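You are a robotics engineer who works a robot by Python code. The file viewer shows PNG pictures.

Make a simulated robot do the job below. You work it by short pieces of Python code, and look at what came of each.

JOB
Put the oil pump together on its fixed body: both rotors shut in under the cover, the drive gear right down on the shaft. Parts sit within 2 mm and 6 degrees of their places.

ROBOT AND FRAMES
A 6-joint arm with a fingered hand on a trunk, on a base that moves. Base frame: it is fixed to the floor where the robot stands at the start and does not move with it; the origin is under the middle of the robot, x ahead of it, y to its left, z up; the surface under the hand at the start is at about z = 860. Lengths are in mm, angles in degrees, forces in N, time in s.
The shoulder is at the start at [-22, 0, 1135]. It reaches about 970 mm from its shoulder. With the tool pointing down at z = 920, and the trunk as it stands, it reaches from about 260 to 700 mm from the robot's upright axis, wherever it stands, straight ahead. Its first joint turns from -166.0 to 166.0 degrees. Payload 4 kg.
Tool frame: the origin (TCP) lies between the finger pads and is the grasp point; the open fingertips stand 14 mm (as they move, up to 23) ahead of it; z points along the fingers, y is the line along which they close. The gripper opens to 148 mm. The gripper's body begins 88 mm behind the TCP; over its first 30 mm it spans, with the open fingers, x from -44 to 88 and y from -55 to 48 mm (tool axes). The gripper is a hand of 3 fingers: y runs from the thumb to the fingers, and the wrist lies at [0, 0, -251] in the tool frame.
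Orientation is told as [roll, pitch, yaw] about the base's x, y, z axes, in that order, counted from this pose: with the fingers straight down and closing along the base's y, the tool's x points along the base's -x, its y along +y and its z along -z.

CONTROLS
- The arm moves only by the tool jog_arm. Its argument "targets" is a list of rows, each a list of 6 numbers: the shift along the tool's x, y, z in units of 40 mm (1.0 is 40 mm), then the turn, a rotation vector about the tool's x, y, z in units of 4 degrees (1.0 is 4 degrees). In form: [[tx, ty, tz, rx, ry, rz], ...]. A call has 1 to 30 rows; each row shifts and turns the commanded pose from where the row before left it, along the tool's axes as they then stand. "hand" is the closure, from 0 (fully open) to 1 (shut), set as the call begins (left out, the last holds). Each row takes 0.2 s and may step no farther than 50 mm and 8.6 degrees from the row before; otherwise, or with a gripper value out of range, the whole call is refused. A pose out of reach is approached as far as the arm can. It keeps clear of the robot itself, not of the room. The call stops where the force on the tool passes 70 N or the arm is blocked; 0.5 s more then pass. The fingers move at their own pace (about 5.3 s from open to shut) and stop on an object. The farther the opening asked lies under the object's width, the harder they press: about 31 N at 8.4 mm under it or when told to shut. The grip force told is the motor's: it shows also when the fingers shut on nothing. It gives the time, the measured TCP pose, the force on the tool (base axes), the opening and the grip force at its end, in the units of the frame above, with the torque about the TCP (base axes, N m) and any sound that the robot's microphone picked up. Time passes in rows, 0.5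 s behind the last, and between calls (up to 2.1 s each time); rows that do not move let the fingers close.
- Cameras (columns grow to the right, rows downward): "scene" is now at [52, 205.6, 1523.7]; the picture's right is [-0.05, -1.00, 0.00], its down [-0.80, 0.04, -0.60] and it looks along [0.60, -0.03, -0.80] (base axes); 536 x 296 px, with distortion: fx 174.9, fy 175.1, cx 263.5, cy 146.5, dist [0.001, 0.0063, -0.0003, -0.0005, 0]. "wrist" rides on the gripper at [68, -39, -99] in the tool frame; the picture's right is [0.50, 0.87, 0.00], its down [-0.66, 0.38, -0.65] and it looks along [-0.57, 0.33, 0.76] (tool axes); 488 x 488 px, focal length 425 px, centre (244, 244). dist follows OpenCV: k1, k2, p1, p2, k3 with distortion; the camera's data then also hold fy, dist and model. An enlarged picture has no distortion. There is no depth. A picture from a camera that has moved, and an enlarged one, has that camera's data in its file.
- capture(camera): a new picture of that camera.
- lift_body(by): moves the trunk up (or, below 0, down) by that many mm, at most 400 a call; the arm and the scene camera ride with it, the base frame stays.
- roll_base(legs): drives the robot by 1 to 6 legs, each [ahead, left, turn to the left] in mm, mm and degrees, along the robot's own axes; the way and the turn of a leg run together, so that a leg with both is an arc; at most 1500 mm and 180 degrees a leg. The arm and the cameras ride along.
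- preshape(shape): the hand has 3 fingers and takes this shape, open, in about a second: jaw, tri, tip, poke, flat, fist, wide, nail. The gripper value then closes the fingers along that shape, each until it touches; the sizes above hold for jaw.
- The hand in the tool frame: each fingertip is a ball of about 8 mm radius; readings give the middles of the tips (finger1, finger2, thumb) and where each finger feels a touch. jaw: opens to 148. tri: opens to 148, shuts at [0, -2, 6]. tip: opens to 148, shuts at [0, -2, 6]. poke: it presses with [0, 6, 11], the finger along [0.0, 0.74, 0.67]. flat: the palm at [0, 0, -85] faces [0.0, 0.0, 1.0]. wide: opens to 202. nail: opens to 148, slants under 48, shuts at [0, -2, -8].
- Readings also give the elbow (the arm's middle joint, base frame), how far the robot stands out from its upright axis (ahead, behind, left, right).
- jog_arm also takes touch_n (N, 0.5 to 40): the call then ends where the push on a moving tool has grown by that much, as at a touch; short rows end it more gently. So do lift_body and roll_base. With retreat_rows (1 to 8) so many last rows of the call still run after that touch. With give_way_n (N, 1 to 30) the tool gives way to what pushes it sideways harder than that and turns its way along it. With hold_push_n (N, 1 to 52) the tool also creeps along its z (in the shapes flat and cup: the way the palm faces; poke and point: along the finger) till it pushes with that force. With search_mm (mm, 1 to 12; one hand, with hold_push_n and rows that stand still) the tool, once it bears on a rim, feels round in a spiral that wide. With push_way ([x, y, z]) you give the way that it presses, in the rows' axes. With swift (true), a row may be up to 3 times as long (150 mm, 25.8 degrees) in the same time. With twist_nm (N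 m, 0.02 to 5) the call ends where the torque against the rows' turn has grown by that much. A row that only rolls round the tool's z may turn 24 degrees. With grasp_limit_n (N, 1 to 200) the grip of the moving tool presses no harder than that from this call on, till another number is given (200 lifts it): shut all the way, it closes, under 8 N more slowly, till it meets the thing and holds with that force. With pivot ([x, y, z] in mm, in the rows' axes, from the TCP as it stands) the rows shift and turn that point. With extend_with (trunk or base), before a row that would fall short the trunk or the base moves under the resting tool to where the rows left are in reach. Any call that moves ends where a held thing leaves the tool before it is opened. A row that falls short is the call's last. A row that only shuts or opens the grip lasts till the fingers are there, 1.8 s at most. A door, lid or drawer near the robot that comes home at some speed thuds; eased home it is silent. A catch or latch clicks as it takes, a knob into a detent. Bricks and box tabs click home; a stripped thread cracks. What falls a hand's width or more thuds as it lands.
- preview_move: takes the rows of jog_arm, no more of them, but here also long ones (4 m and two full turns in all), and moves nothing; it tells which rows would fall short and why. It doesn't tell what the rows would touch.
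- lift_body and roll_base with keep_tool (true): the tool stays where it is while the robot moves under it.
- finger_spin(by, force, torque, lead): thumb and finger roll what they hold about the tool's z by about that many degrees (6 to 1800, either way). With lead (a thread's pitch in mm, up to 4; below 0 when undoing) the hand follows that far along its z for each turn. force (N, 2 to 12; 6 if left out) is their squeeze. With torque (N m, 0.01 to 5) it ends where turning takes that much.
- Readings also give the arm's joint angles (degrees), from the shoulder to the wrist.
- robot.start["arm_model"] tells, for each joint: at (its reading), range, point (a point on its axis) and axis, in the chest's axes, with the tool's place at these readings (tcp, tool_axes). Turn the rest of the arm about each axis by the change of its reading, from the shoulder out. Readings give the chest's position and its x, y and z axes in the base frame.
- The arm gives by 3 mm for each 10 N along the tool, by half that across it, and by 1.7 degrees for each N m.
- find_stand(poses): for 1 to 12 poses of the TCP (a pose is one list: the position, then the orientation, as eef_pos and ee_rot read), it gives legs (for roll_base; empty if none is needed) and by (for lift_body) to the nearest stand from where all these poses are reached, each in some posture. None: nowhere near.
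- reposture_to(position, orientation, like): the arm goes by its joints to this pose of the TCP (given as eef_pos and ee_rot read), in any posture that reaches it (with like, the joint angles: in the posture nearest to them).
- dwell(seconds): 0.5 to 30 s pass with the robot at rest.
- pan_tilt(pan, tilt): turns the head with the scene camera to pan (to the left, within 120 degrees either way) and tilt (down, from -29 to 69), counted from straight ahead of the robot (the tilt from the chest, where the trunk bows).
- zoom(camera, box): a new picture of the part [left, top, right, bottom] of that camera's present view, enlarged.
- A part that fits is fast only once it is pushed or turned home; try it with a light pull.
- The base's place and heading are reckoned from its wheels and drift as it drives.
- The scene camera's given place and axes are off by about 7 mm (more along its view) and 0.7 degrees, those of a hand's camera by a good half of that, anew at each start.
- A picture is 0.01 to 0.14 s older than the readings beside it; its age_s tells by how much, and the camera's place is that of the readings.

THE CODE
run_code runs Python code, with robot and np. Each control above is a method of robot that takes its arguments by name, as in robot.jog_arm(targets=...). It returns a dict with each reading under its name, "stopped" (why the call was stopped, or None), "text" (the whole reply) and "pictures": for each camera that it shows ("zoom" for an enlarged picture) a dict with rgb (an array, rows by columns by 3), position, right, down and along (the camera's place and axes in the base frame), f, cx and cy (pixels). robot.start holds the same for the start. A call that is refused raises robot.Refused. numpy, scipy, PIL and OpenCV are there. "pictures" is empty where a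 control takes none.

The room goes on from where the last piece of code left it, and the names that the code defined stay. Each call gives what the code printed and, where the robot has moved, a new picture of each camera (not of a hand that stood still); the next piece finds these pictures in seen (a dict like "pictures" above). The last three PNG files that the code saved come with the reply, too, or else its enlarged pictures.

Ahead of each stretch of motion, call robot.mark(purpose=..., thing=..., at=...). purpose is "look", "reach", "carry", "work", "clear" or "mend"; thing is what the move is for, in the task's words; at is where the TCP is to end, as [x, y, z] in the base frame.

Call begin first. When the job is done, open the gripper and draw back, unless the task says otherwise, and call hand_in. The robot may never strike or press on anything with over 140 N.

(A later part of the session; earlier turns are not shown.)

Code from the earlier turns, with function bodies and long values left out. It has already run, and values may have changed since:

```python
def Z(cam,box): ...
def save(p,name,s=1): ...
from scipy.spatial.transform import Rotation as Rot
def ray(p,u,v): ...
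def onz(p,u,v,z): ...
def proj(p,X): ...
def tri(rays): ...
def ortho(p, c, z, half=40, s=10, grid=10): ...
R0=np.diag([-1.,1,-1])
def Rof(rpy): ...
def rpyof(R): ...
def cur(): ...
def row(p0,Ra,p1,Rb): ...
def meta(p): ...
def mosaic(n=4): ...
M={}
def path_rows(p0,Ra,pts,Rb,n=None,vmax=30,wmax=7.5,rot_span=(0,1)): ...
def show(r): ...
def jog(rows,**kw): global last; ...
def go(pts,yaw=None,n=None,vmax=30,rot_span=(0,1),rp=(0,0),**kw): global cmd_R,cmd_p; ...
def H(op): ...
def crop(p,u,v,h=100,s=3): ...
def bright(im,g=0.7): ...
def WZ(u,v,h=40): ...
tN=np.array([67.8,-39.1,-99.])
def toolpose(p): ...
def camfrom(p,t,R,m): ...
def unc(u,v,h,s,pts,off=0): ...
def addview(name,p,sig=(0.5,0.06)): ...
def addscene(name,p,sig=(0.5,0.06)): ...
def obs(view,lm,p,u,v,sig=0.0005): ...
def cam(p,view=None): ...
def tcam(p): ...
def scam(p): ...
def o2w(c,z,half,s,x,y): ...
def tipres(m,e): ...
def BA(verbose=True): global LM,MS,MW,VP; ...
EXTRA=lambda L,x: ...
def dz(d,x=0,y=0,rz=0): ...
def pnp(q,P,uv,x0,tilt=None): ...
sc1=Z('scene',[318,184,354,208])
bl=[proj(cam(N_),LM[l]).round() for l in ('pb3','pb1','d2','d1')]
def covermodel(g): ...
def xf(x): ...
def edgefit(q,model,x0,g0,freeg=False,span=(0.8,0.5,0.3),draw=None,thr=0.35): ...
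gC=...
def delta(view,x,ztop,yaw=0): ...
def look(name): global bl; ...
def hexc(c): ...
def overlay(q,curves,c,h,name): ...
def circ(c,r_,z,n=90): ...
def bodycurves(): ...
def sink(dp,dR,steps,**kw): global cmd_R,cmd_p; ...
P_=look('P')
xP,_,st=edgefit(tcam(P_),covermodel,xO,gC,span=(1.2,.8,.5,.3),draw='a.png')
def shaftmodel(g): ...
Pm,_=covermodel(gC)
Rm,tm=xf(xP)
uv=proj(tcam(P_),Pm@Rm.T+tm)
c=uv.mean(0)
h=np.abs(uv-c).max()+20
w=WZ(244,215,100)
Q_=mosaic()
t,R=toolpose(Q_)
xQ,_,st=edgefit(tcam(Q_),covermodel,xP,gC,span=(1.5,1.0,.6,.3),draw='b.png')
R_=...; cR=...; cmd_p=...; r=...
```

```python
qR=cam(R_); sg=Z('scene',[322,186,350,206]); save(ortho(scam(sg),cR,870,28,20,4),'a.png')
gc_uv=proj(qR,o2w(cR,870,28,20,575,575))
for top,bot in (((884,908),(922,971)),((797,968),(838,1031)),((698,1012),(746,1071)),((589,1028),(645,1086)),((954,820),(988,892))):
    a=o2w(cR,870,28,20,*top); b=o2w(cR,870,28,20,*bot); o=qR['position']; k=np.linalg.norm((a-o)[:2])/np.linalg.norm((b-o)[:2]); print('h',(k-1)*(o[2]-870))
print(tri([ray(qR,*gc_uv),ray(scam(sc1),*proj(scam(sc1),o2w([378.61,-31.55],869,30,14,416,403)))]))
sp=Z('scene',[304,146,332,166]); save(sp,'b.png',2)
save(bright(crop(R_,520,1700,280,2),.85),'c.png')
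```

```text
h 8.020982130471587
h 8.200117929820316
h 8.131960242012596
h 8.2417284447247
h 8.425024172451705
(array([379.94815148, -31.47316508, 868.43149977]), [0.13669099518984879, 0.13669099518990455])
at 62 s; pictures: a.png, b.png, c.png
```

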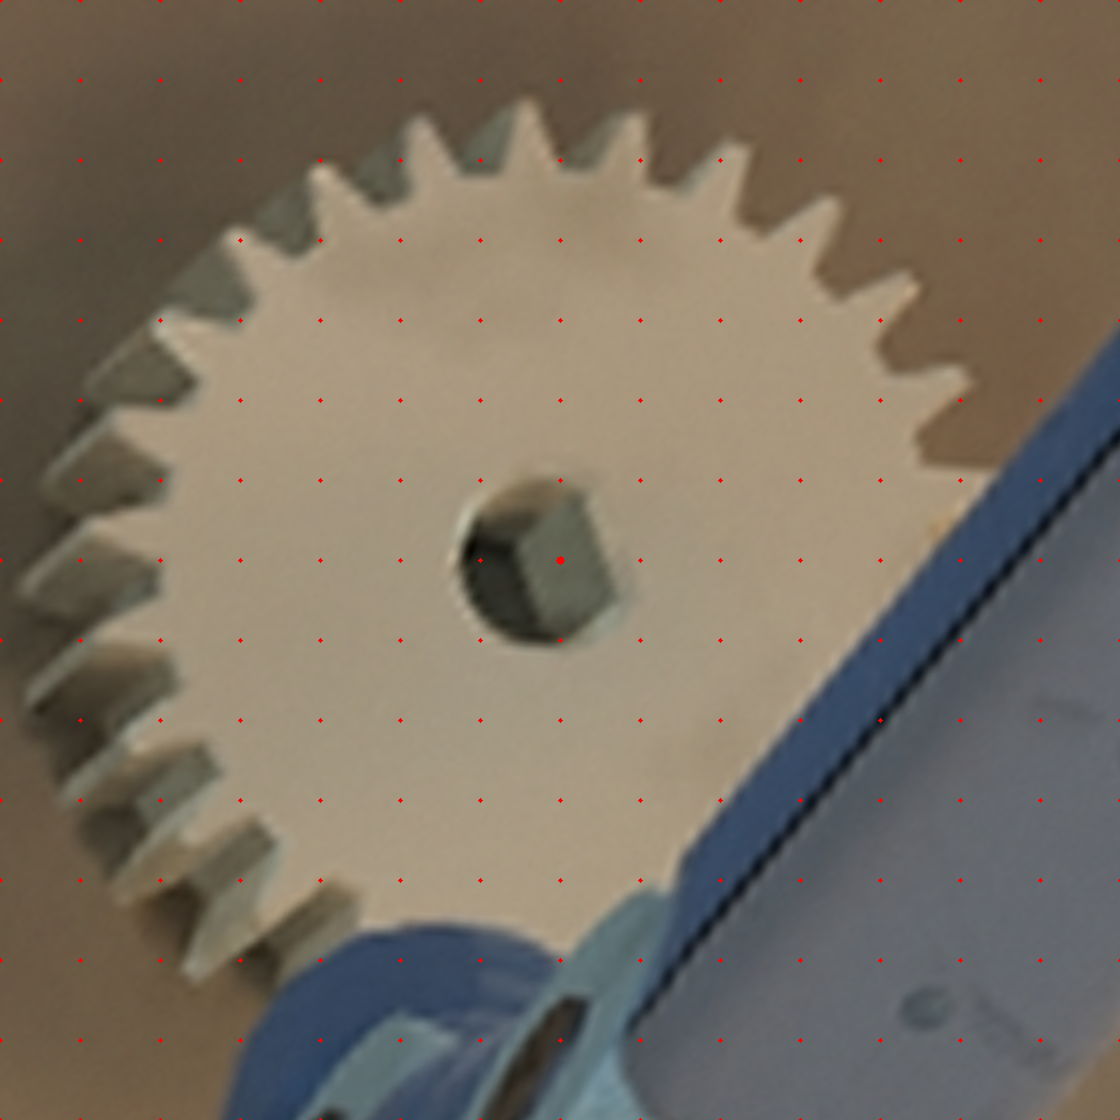

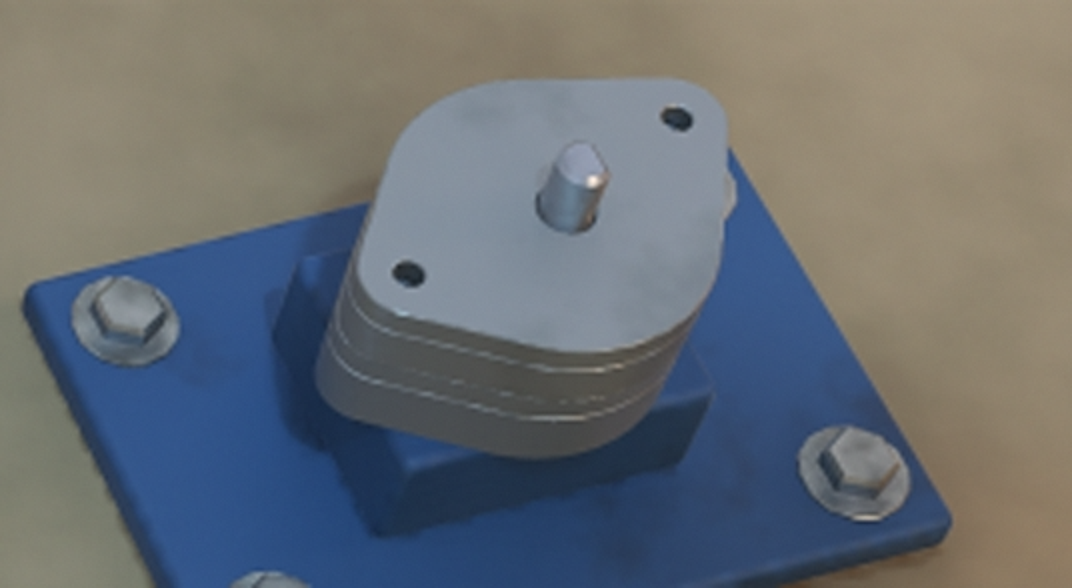

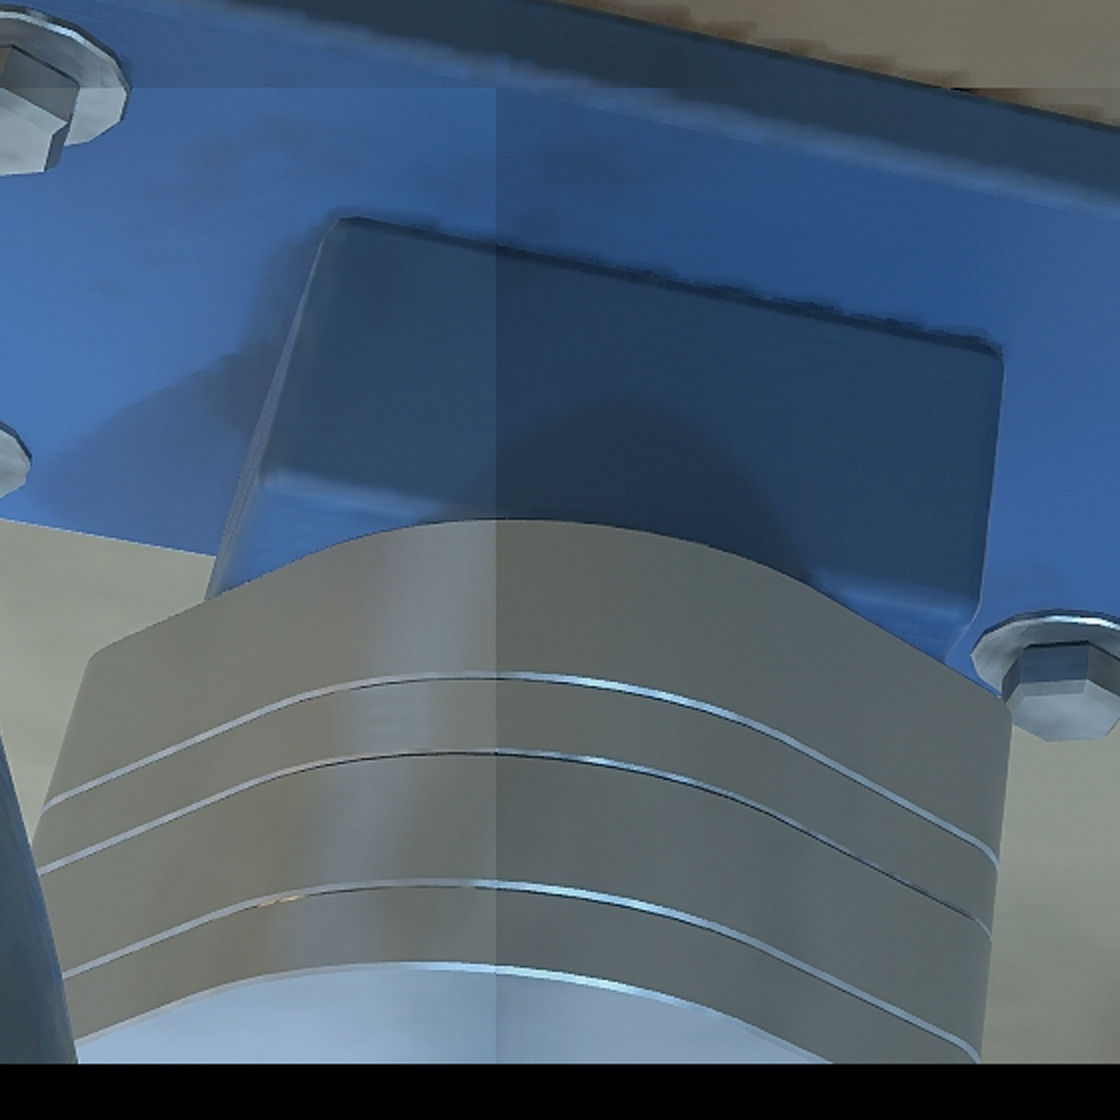

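```python
t,R=toolpose(R_); gcen=onz(qR,*gc_uv,868.9); dp=gcen-t; print(dp)
r=sink(dp,Rot.from_euler('z',0.6,degrees=True).as_matrix(),[4.5,5,5,5,3.5,1.5,.8,.8,.8,.8,.8,.8],touch_n=2.5,hand=H(53))
w=WZ(244,225,110); save(w['rgb'],'a.png',2); print(toolpose(w)[0])
```

```text
[-4.68031296e-03 -1.10810807e+00 -3.25330863e+01]
time: 64.7
eef_pos: [380.8, -31.3, 876.4]
ee_rot: [0.1, -0.2, 4.7]
contact_force: [-0.3, 0.3, 0.3]
torque: [0.01, 0.03, 0.02]
grip_width: 53.0
finger_force: 0.0
shape: jaw
fingertips: [[30.1, 16.6, 6.8], [-28.8, 16.3, 6.1], [-0.3, -35.6, 6.5]]
touch: [[30.4, 15.3, 14.8], -, -]
joint angles: [15.7, 20.3, 0.0, 138.4, 8.4, 14.5, -118.4]
elbow: [263.5, 10.6, 1452.2]
joints allow a turn about the tool's z of: [290.0, -50.0]
trunk travel left (down, up): [-284.0, 33.0]
robot x, y, heading: [84.5, 52.3, 0.2]
stands out: [359.0, 271.0, 338.0, 260.0]
chest position: [33.6, 56.5, 1139.1]
chest axes: [[0.9925, 0.0005, -0.1223], [-0.0005, 1.0, 0.0], [0.1223, 0.0001, 0.9925]]
head pan, tilt: [-3.1, 52.8]
stopped in row 12: the force on the tool changed by as much as was asked; the commanded pose now lies on the row's line, as far along as the tool got
cmd [379.69531969 -32.40810807 872.7       ]
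[380.2666528  -32.09079686 876.31311399]
at 65 s; pictures: scene, wrist, a.png
```

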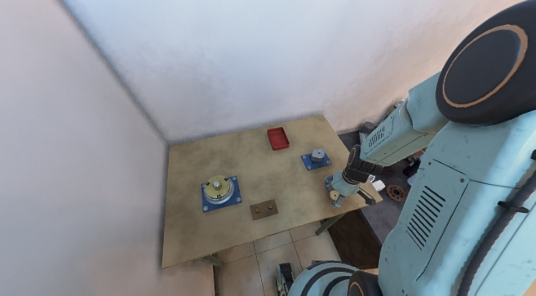

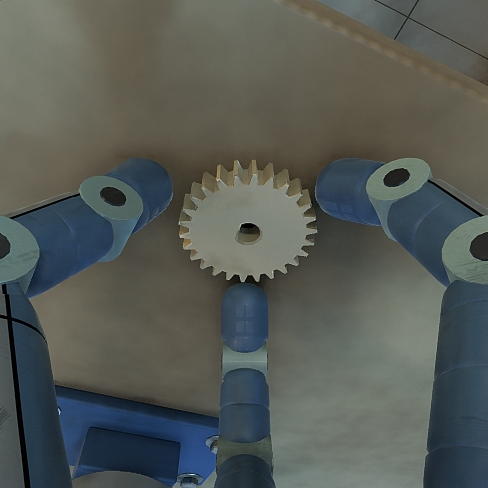

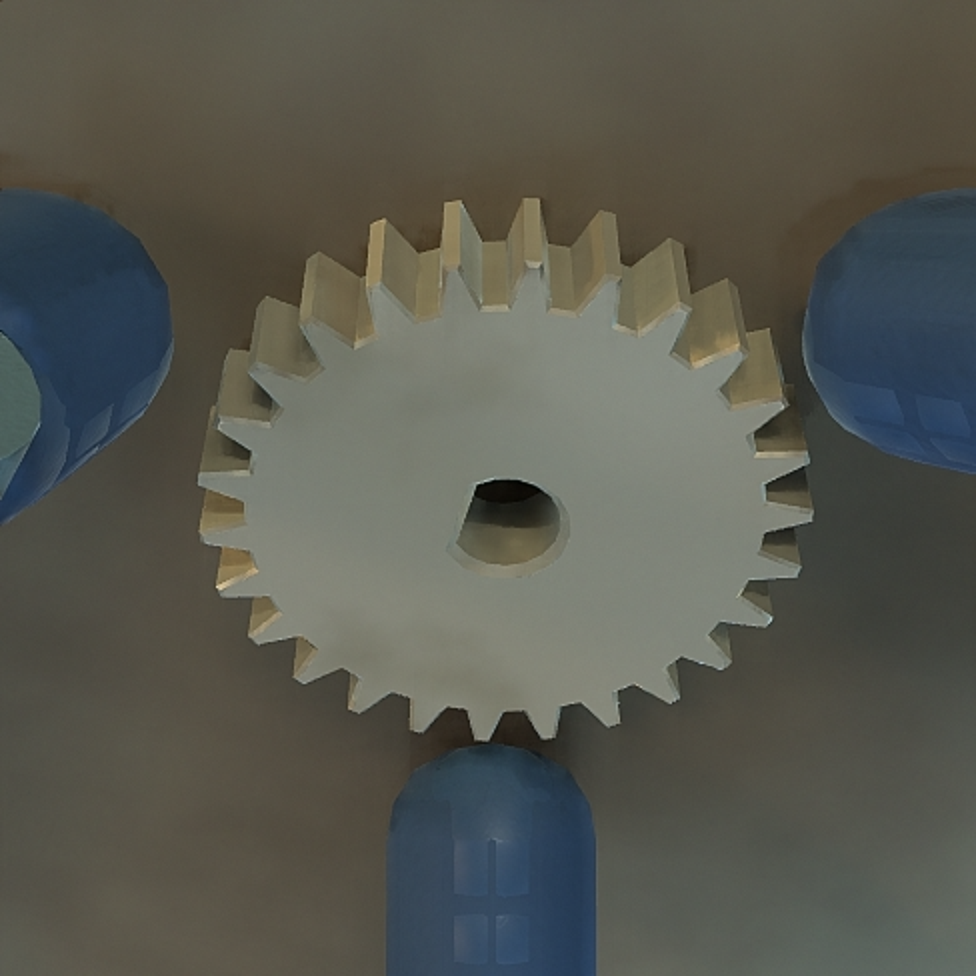

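```python
print(onz(tcam(w),507/2,527/2,6.5))
r=jog([dz(0.5,0.3,0.6),dz(0)],hold_push_n=3); print(r['eef_pos'],r['contact_force'],r['fingertips'],r.get('touch'))
r=jog([dz(0)]*4,hand=1.0,grasp_limit_n=10,hold_push_n=3); show(r)
S_=mosaic(); print(toolpose(S_)[0]); save(crop(S_,980,900,400,1.4),'a.png')
save(ortho(tcam(S_),[0,0],5.5,28,20,4),'b.png')
```

```text
[0.66954446 0.46601658 6.5       ]
[380.9, -31.3, 876.0] [-0.1, 0.0, 5.5] [[29.9, 16.9, 4.7], [-28.8, 16.3, 6.1], [-0.3, -35.6, 6.5]] [[30.5, 16.5, 14.6], [-29.2, 16.9, 13.9], [2.7, -37.0, 14.4]]
time: 67.0
eef_pos: [380.0, -31.5, 874.9]
ee_rot: [0.1, -0.2, 4.7]
contact_force: [-0.4, -0.1, 2.6]
mean force: [-0.31, -0.21, 1.78]
torque: [0.0, 0.06, 0.01]
grip_width: 41.1
finger_force: 10.2
shape: jaw
fingertips: [[25.2, 14.5, 5.4], [-23.5, 14.5, 4.5], [0.0, -26.7, 5.9]]
touch: [[20.8, 11.9, 6.7], [-19.5, 10.6, 4.7], [0.7, -22.1, 7.8]]
joint angles: [15.5, 20.4, 0.0, 138.5, 8.3, 14.3, -118.2]
elbow: [266.0, 8.9, 1449.4]
joints allow a turn about the tool's z of: [290.0, -50.0]
trunk travel left (down, up): [-284.0, 33.0]
robot x, y, heading: [84.5, 52.3, 0.2]
stands out: [355.0, 271.0, 339.0, 260.0]
chest position: [33.5, 56.5, 1139.2]
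chest axes: [[0.9925, 0.0005, -0.1222], [-0.0005, 1.0, 0.0], [0.1222, 0.0001, 0.9925]]
head pan, tilt: [-3.1, 52.8]
[379.41097706 -31.36365229 875.59629813]
at 67 s; pictures: scene, wrist, a.png, b.png
```

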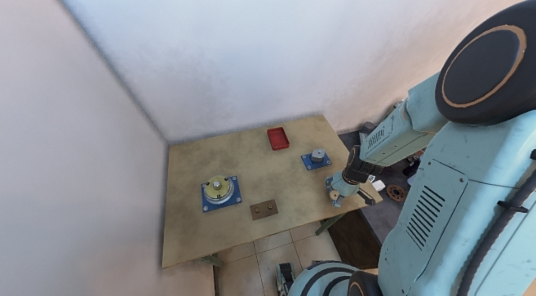

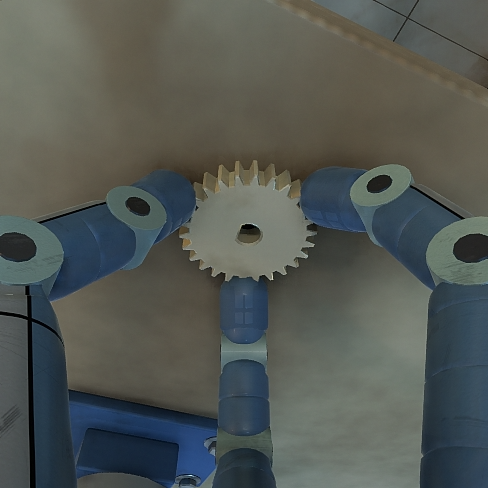

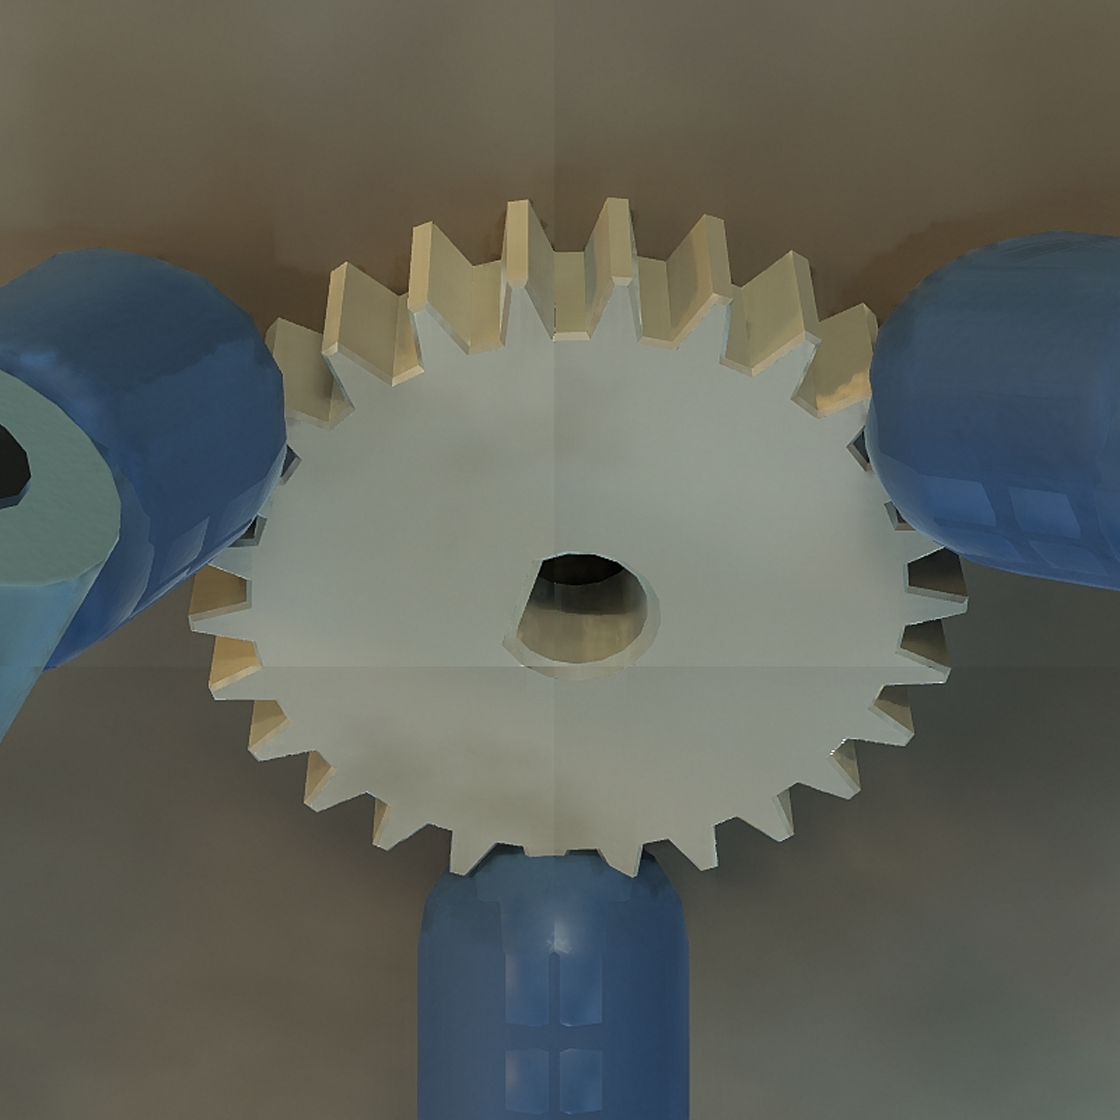

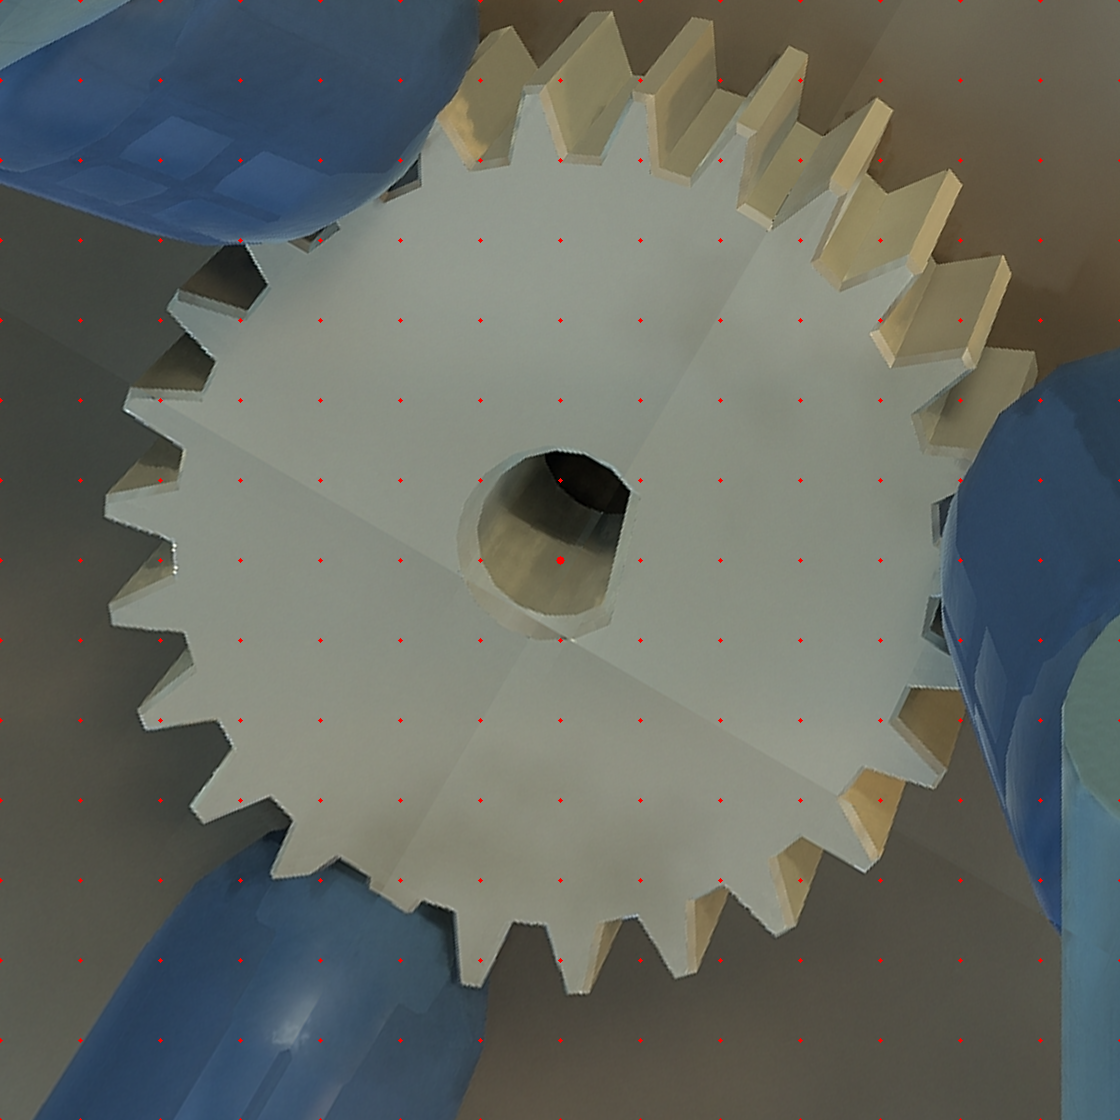

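```python
RT=22.2
def gearmodel(g):
    Rr,wr,wt,ph,rb,fl=g; a0=np.radians(-77.9); u=lambda a:np.array([np.cos(a),np.sin(a),0]); P=[];N=[]
    for k in range(26):
        a=a0+np.radians(ph)+k*2*np.pi/26; e,n=u(a),u(a+np.pi/2)
        P.append(RT*e);N.append(e); P.append(Rr*u(a+np.pi/26));N.append(u(a+np.pi/26))
        for s in (-1,1):
            A_,B_=Rr*e+s*wr*n,RT*e+s*wt*n; d=(B_-A_)/np.linalg.norm(B_-A_); nn=s*np.array([-d[1],d[0],0])
            for t in (.35,.7): P.append(A_+(B_-A_)*t);N.append(nn)
    b=np.arccos(np.clip(fl/rb,-1,1))
    for a in np.linspace(a0+b+.1,a0+2*np.pi-b-.1,30): P.append(rb*u(a));N.append(-u(a))
    for t in np.linspace(-.85,.85,24): P.append(fl*u(a0)+t*rb*np.sin(b)*u(a0+np.pi/2)); N.append(-u(a0))
    return np.array(P),np.array(N)
t,R=toolpose(R_); g0=R.T@(gcen-t)
xR,gG,st=edgefit(tcam(R_),gearmodel,[*g0,-1.4,0.1,0.1],[18.6,1.15,.35,5.6,4.85,3.75],True,span=(.6,.5,.3,.3),draw='a.png',thr=.25); print(xR.round(2),g0.round(2),gG.round(2),st)
xS,gG2,st=edgefit(tcam(S_),gearmodel,[.85,.3,5.5,-0.6,0.1,0.2],gG,True,span=(.6,.5,.3,.3),draw='b.png',thr=.25); print(xS.round(2),gG2.round(2),st)
cmd_p=np.array([379.5,-31.7,875.0])
robot.mark(purpose='carry',thing='drive gear',at=[552.3,2.9,932.5])
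r=go([cmd_p+[0,0,10]],n=2)
T_=mosaic(); xT,_,st=edgefit(tcam(T_),gearmodel,xS,gG2,span=(1,.6,.4,.3),draw='c.png',thr=.25); print(xT.round(2),st,toolpose(T_)[0])
```

```text
[ 0.89 -1.46 31.36 -2.6   0.1   0.1 ] [ 0.19 -1.16 32.53] [18.77  1.28  0.33  4.76  4.76  3.68] (200, 155, 0.035442556774178444)
[ 1.99 -0.35  3.77 -1.38  0.1   0.2 ] [18.73  1.3   0.27  4.55  4.71  3.13] (184, 125, 0.04660258327480048)
time: 67.8
eef_pos: [380.7, -32.0, 883.3]
ee_rot: [0.1, -0.3, 4.8]
contact_force: [0.2, 0.5, -0.8]
torque: [-0.01, 0.0, 0.0]
grip_width: 41.1
finger_force: 10.0
shape: jaw
fingertips: [[25.2, 14.5, 5.4], [-23.5, 14.5, 4.5], [0.0, -26.7, 5.9]]
touch: [[20.1, 12.4, 5.8], [-19.1, 11.4, 5.4], [-0.8, -21.5, 5.7]]
joint angles: [15.6, 18.9, 0.0, 138.5, 7.6, 15.8, -117.6]
elbow: [253.4, 17.9, 1457.7]
joints allow a turn about the tool's z of: [290.0, -50.0]
trunk travel left (down, up): [-284.0, 33.0]
robot x, y, heading: [84.5, 52.3, 0.2]
stands out: [356.0, 271.0, 338.0, 260.0]
chest position: [33.6, 56.5, 1139.1]
chest axes: [[0.9925, 0.0005, -0.1223], [-0.0005, 1.0, 0.0], [0.1223, 0.0001, 0.9925]]
head pan, tilt: [-3.1, 52.8]
cmd [379.5 -31.7 885. ] [0.  0.  4.6] rows 2
[ 1.77 -0.22  4.18 -1.16  0.4  -0.53] (184, 142, 0.03525086739136184) [379.93961734 -31.47199121 883.39938366]
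at 68 s; pictures: scene, wrist, a.png, b.png, c.png
```

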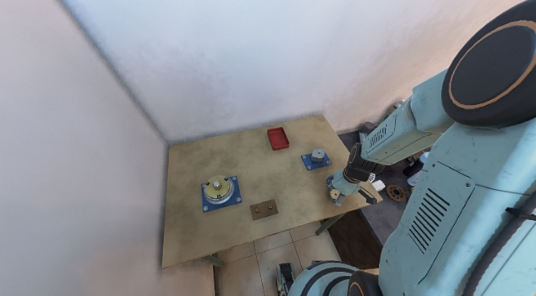

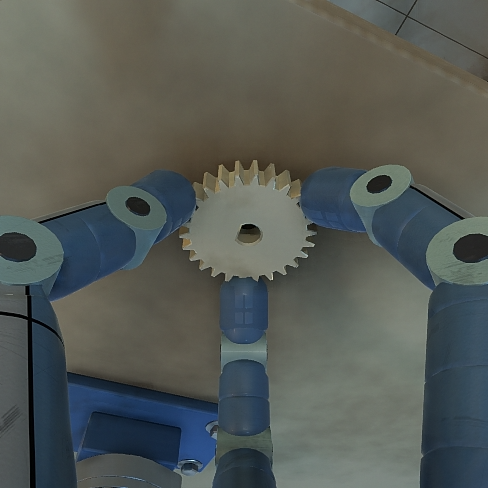

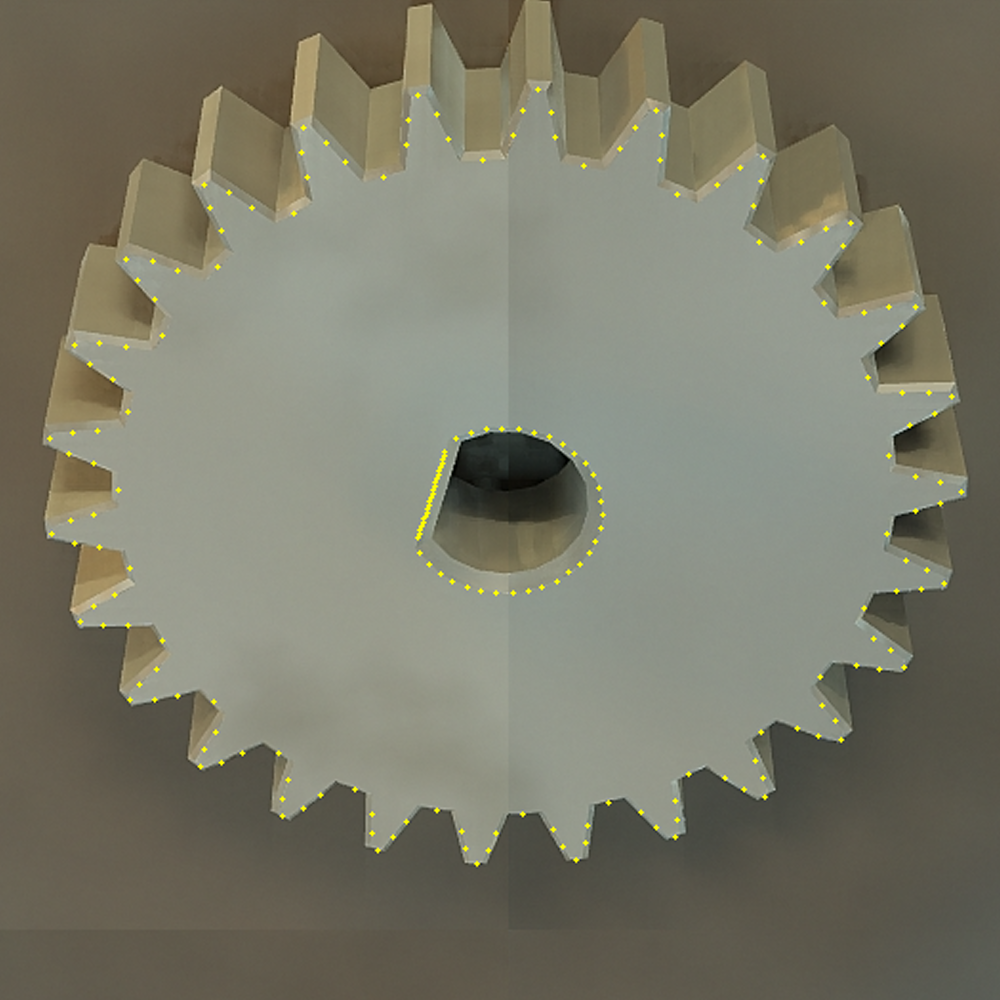

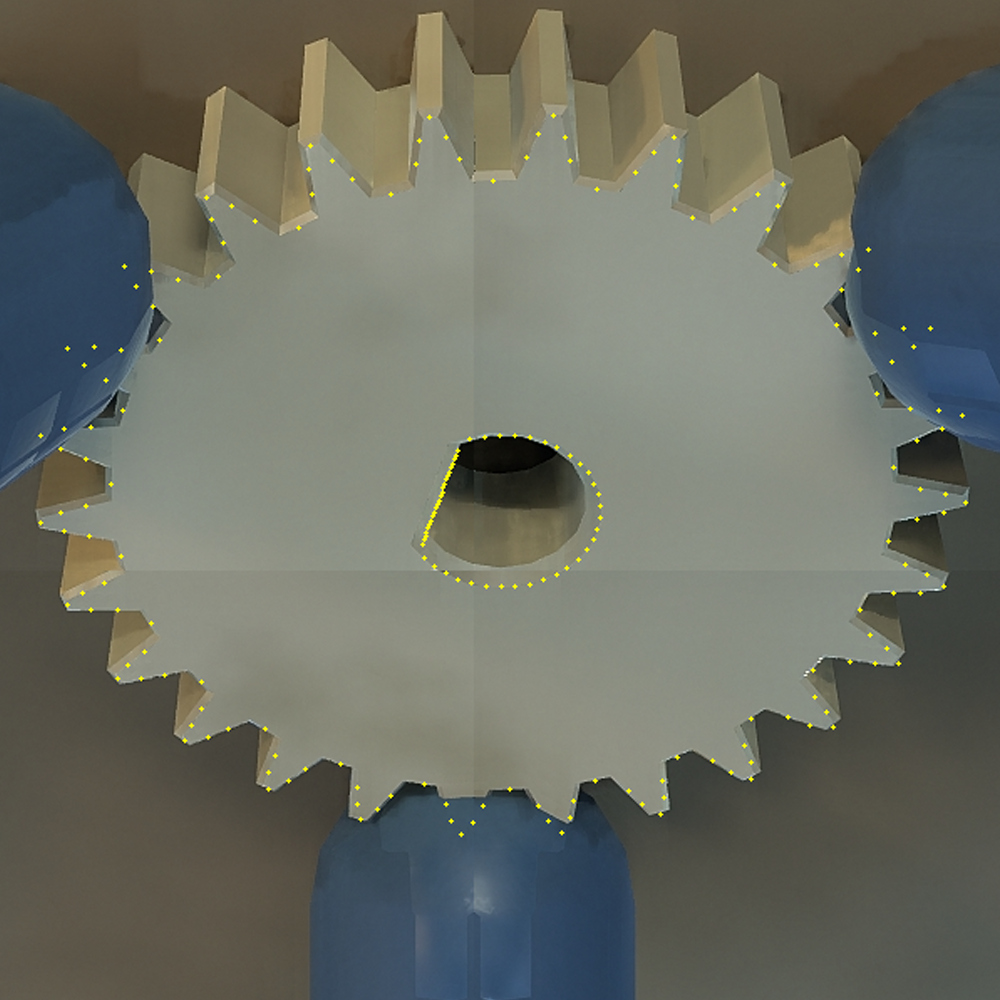

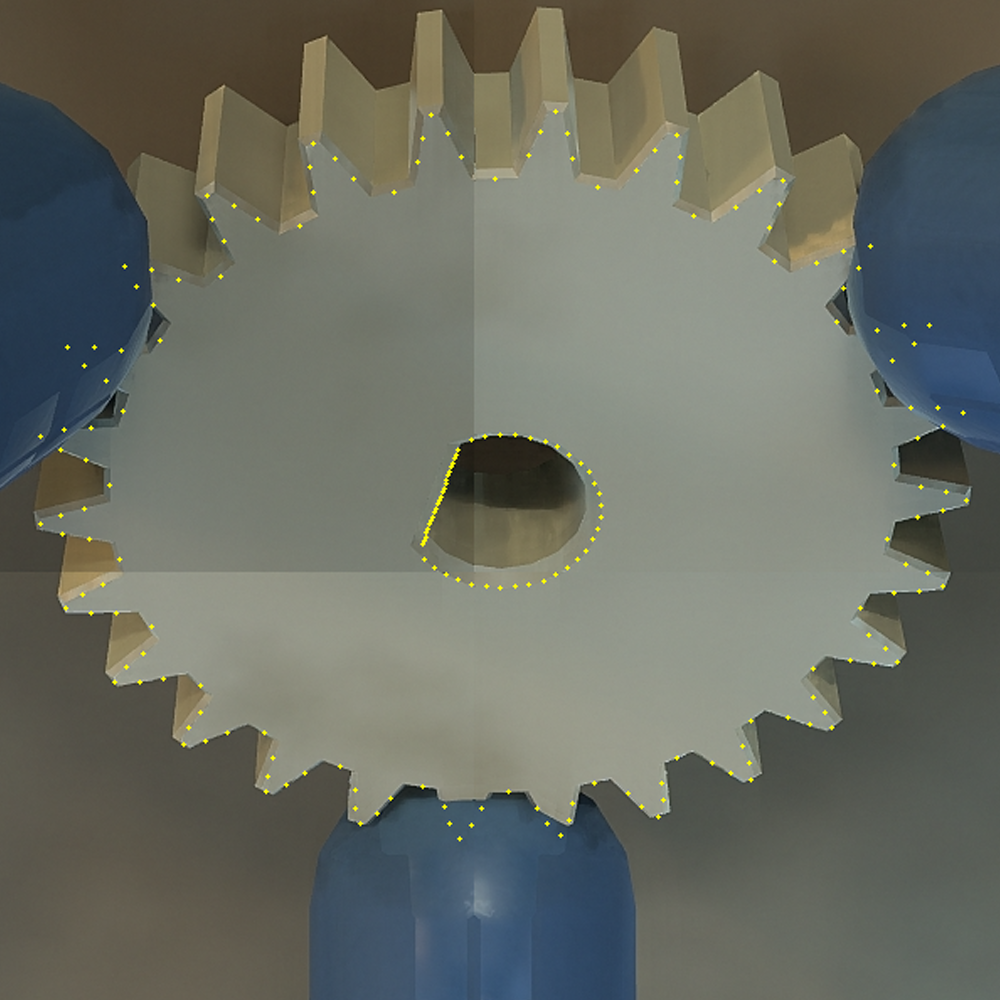

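```python
def rescale(x,k):
    c=tN+MW[:3]; y=np.array(x); y[:3]=c+(y[:3]-c)*k; return y
# size of the gear from the scene picture (far away, so its depth hardly matters)
def flip(q):
    p=dict(q)
    for k in ('position','right','down','along'): p[k]=R0@q[k]
    return p
for p_ in (sc1,sg):
    q=flip(scam(p_)); c=onz(scam(p_),*proj(scam(p_),o2w([378.61,-31.55],869,30,14,416,403) if p_ is sc1 else o2w(cR,870,28,20,548,556)),869)
    xs,_,st=edgefit(q,gearmodel,[*(R0@c),-6.9,0,0],gG,True,span=(.9,.8,.7),thr=.9); print((R0@xs[:3]).round(2),st,'scale',(scam(p_)['position'][2]-869)/(scam(p_)['position'][2]+xs[2]))
KG=1.015; xg=rescale(xT,KG); print(xg.round(2))
Rb=Rof([0,0,-1.5]); T=np.r_[LM['shaft'][:2],953]-Rb@np.r_[xg[:2],0]-np.array([0.3,0.3,0])
r=go([[cmd_p[0],cmd_p[1],935],[cmd_p[0]+10,cmd_p[1]+2,985],[T[0]-4,T[1],990],T],yaw=-1.5,vmax=24,rot_span=(0.2,1))
U_=look('U'); xU,_,st=edgefit(tcam(U_),gearmodel,xT,gG,span=(1,.6,.4,.3),thr=.25); print(xU.round(2),st)
save(crop(U_,970,800,440,1.5),'a.png')
su=Z('scene',[305,139,337,163]); save(su,'c.png',2.4)
```

```text
[371.58 -21.19 891.44] (202, 103, 0.07897726997472113) scale 1.0346379465508617
[372.38 -21.93 889.72] (175, 85, 0.08374124634932914) scale 1.031889794069358
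[ 0.66  0.46  5.77 -1.16  0.4  -0.53]
time: 71.3
eef_pos: [552.0, 2.9, 951.8]
ee_rot: [-0.1, 0.1, -1.2]
contact_force: [0.4, 0.1, -0.5]
torque: [0.0, 0.0, -0.01]
grip_width: 41.0
finger_force: 9.9
shape: jaw
fingertips: [[25.2, 14.5, 5.4], [-23.5, 14.5, 4.5], [0.0, -26.7, 5.9]]
touch: [[19.7, 12.5, 5.0], [-20.2, 11.1, 5.3], [-0.1, -21.9, 6.1]]
joint angles: [6.3, 25.0, 0.0, 105.7, 1.0, 42.4, -95.7]
elbow: [294.2, 34.0, 1432.0]
joints allow a turn about the tool's z of: [260.0, -70.0]
trunk travel left (down, up): [-284.0, 33.0]
robot x, y, heading: [84.5, 52.3, 0.2]
stands out: [531.0, 271.0, 338.0, 260.0]
chest position: [33.6, 56.5, 1139.1]
chest axes: [[0.9925, 0.0005, -0.1223], [-0.0005, 1.0, 0.0], [0.1223, 0.0001, 0.9925]]
head pan, tilt: [-3.1, 52.8]
cmd [551.88752916   2.35995772 953.        ] [ 0.   0.  -1.5] rows 16
[551.76030235   2.65016601 952.27307521]
[ 1.44 -0.14  4.31 -1.1  -0.29  0.34] (167, 140, 0.021946742172372337)
at 71 s; pictures: scene, wrist, b.png, a.png, c.png
```

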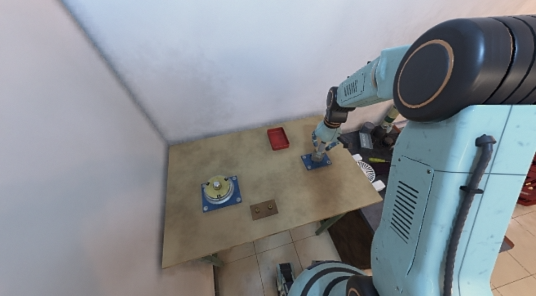

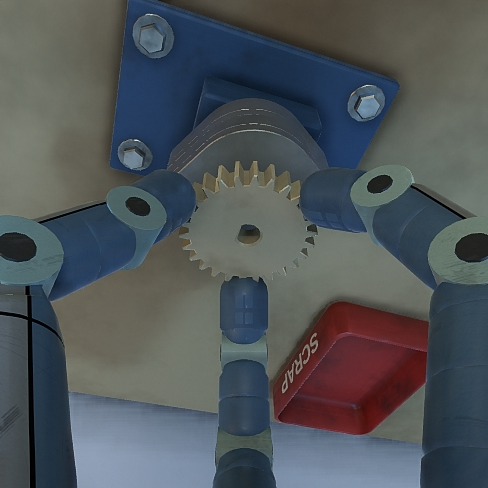

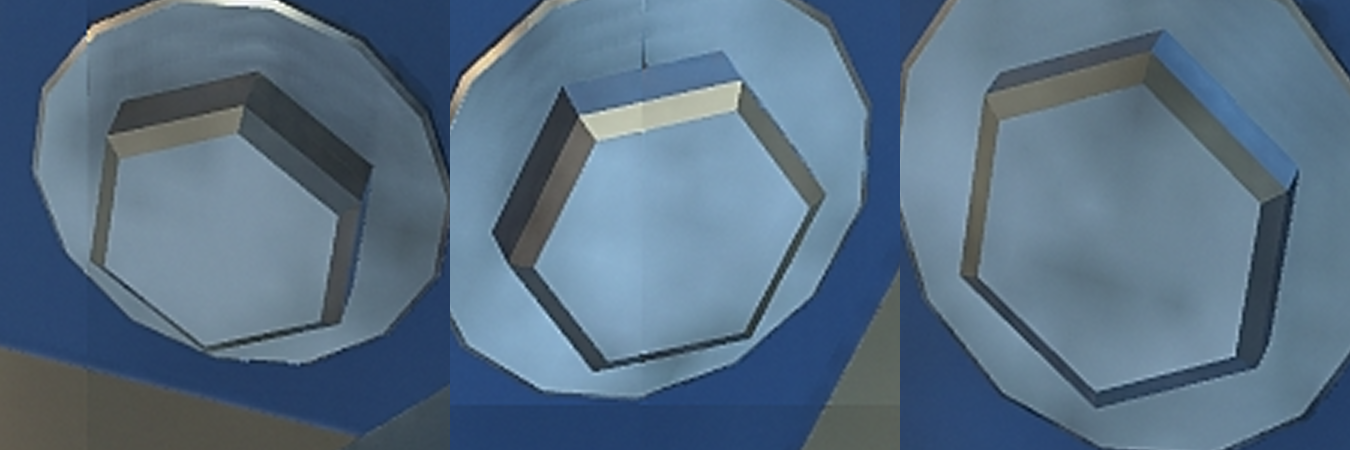

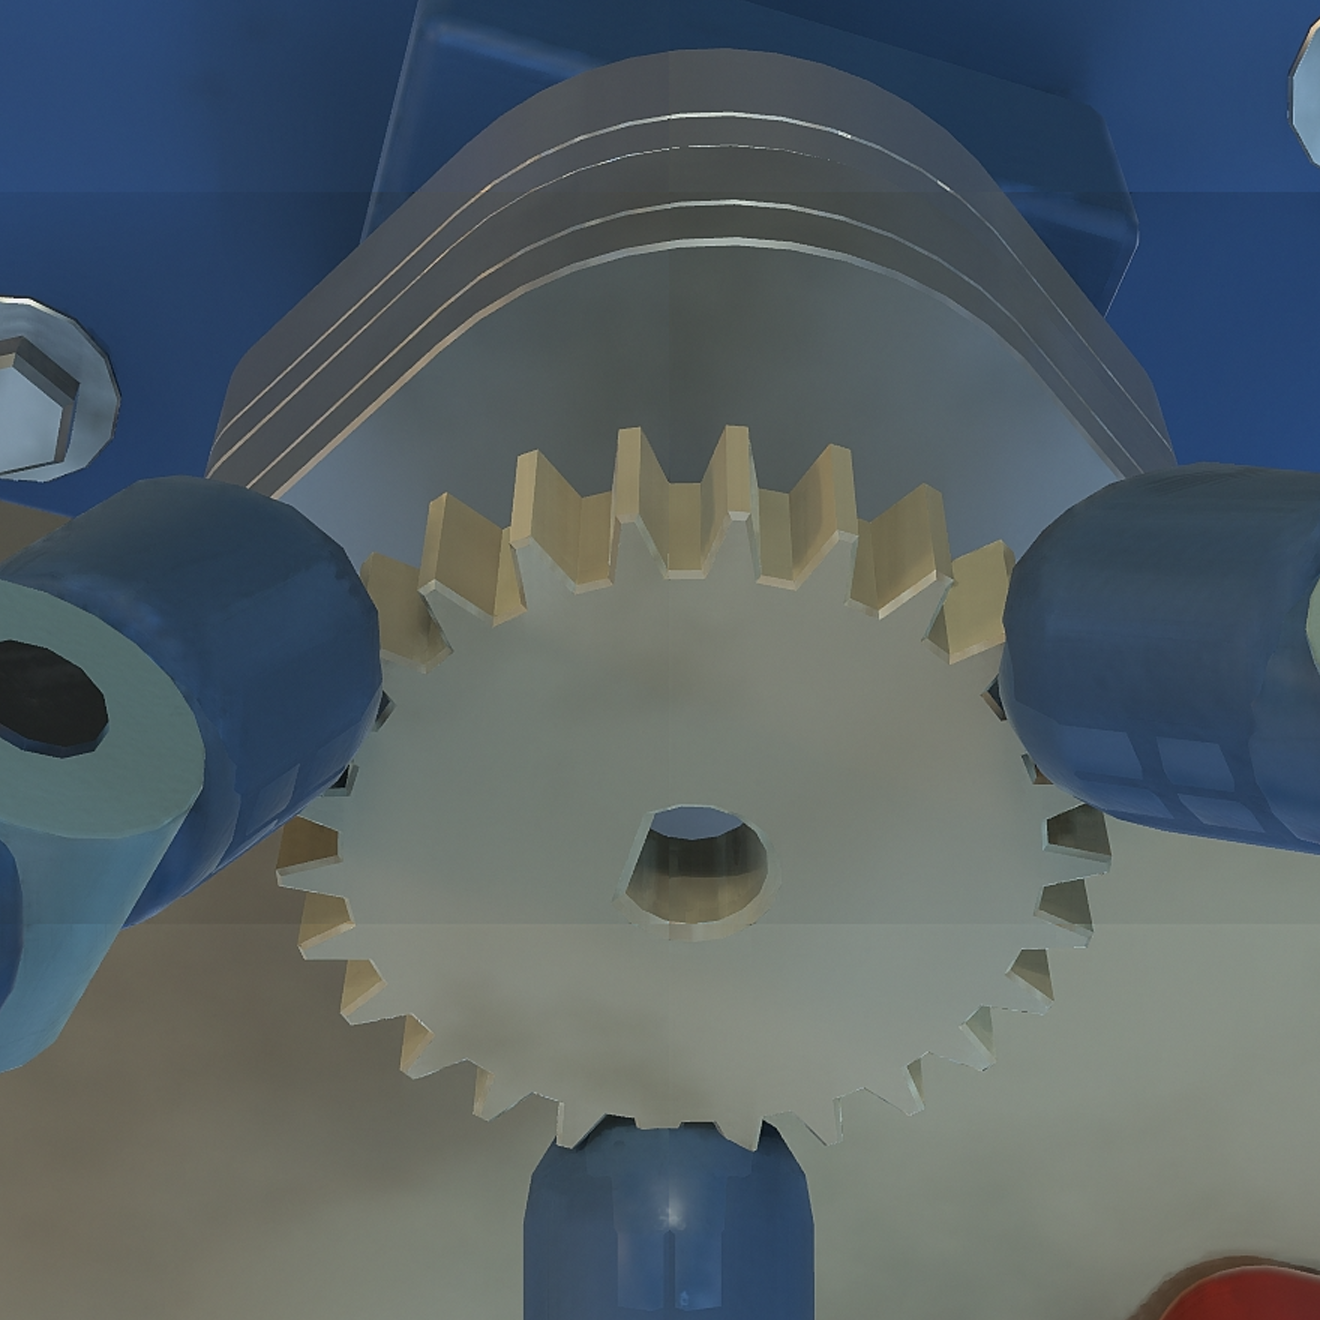

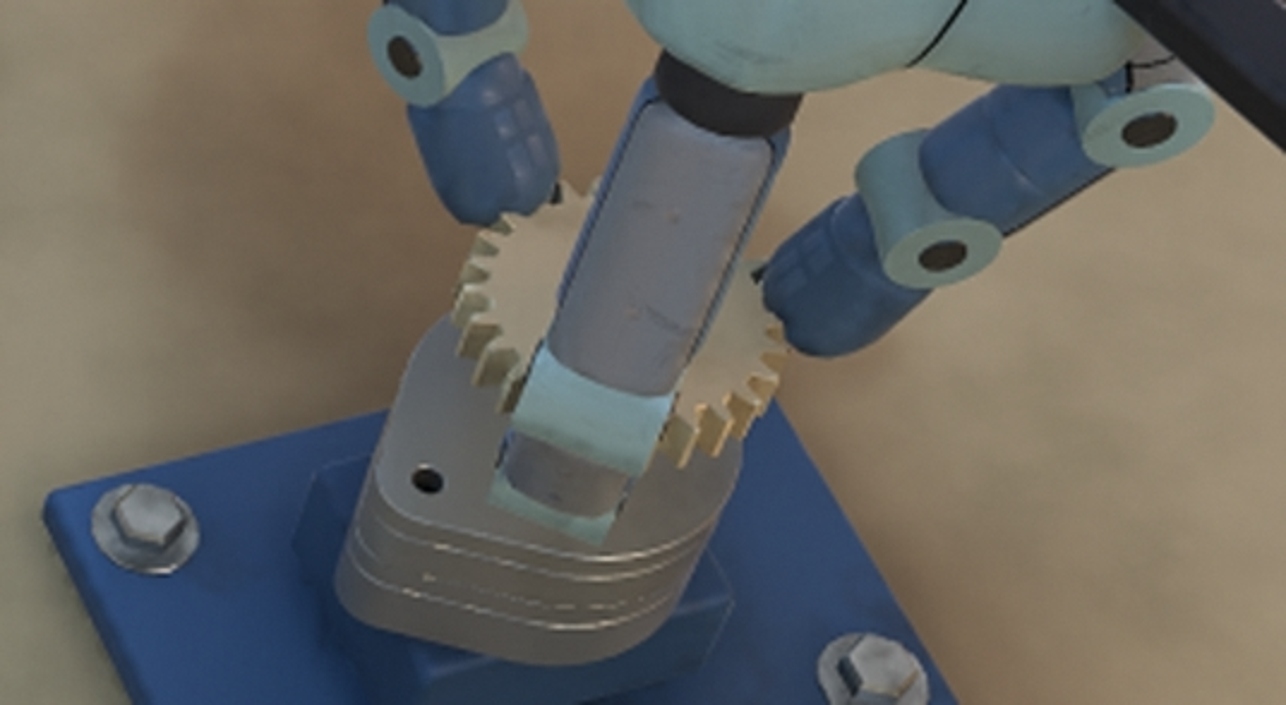

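```python
addview('U',U_,(0.7,0.08))
for i,(l,c) in enumerate((('pb3',[(118,158),(238,134),(338,215),(323,320),(206,345),(105,264)]),('pb1',[(597,141),(737,111),(809,206),(746,331),(610,361),(535,269)]),('pb4',[(999,121),(1143,83),(1260,204),(1236,356),(1099,391),(979,277)]))):
    obs('U',l,U_,*unc(*bl[i],75,3,[hexc(c)],450*i)[0],.0003)
addscene('S3',su,(1.0,0.08))
for l,xy in dict(pb2=(148,517),).items(): obs('S3',l,su,xy[0]/2.4,xy[1]/2.4,.0003)
BA(False); t,R=VP['U'][2:]
qs=cam(su,'S3'); print('d1 hole',proj(qs,np.r_[LM['d1'][:2],917.8])*2.4)
for k in (1.0,1.015,1.03): print(k,rescale(xU,k)[:3].round(2),(t+R@rescale(xU,k)[:3]).round(2),LM['shaft'].round(2))
def teeth(k):
    a0=np.radians(-77.9+gG[3]); Rm,tm=xf(rescale(xU,k)); out=[]
    for j in range(26):
        a=a0+j*2*np.pi/26
        for rr in (19,22.2): out.append(t+R@(Rm@(k*rr*np.array([np.cos(a),np.sin(a),0]))+tm))
    return np.array(out)
cv=covermodel(gC)[0]+np.r_[LM['shaft'][:2],917.8]
overlay(qs,[teeth(1.015),cv,np.array([LM['pb2']])],(245,155),95,'a.png')
overlay(cam(U_,'U'),[cv[:134]],(980,620),330,'b.png')
zg_=(t+R@rescale(xU,1.015)[:3]); save(ortho(qs,zg_,zg_[2],28,20,4),'c.png')
```

```text
wrist [ 7.92 -6.12 -3.15  0.2   0.49 -0.32] [0.42 0.31 0.74 0.08 0.06 0.07] 
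scene [ -2.34  -3.5  -17.02   0.1   -0.16   0.49] [1.93 2.56 1.26 0.19 0.14 0.08] cost 48.20375902969372 tip [0.57 1.36 0.43]
W0 [ 0.2   0.71  0.75  0.01 -0.01  0.04]
A [ 0.01 -0.48  0.06 -0.01 -0.01 -0.  ]
B [ 0.49 -0.08  0.15  0.03 -0.    0.02]
S0 [ 0.47  0.28  0.02  0.03 -0.03  0.  ]
S1 [-0.15  0.08  0.03  0.02  0.02  0.  ]
C [ 0.41  0.04  0.04 -0.   -0.   -0.  ]
D [ 0.18  0.08  0.48 -0.03 -0.    0.  ]
S2 [-0.01 -0.07 -0.   -0.01  0.   -0.01]
E [-0.3   0.17 -0.19  0.01  0.01 -0.02]
F [-0.56 -0.29 -0.41 -0.    0.    0.  ]
G [ 0.13  0.26  0.17 -0.    0.    0.  ]
H [-0.33  0.85 -0.22  0.1   0.02  0.03]
N [-0.15  0.2   0.21 -0.01 -0.04  0.  ]
O [ 0.02 -0.88 -0.07 -0.02 -0.01 -0.01]
P [ 0.3  -0.55 -1.09 -0.    0.03  0.04]
U [-0.26 -0.04 -0.47  0.01  0.02 -0.04]
S3 [ 0.19 -0.19  0.19 -0.02 -0.02 -0.  ]
big [(('S1', 'cb1'), np.float64(-2.9))]
d1 hole [422.98599079 483.6620614 ]
1.0 [ 1.44 -0.14  4.31] [550.05   2.5  947.5 ] [551.58   3.14 929.83]
1.015 [0.32 0.54 5.9 ] [551.17   3.15 945.9 ] [551.58   3.14 929.83]
1.03 [-0.79  1.21  7.5 ] [552.3   3.8 944.3] [551.58   3.14 929.83]
at 71 s; pictures: a.png, b.png, c.png
```

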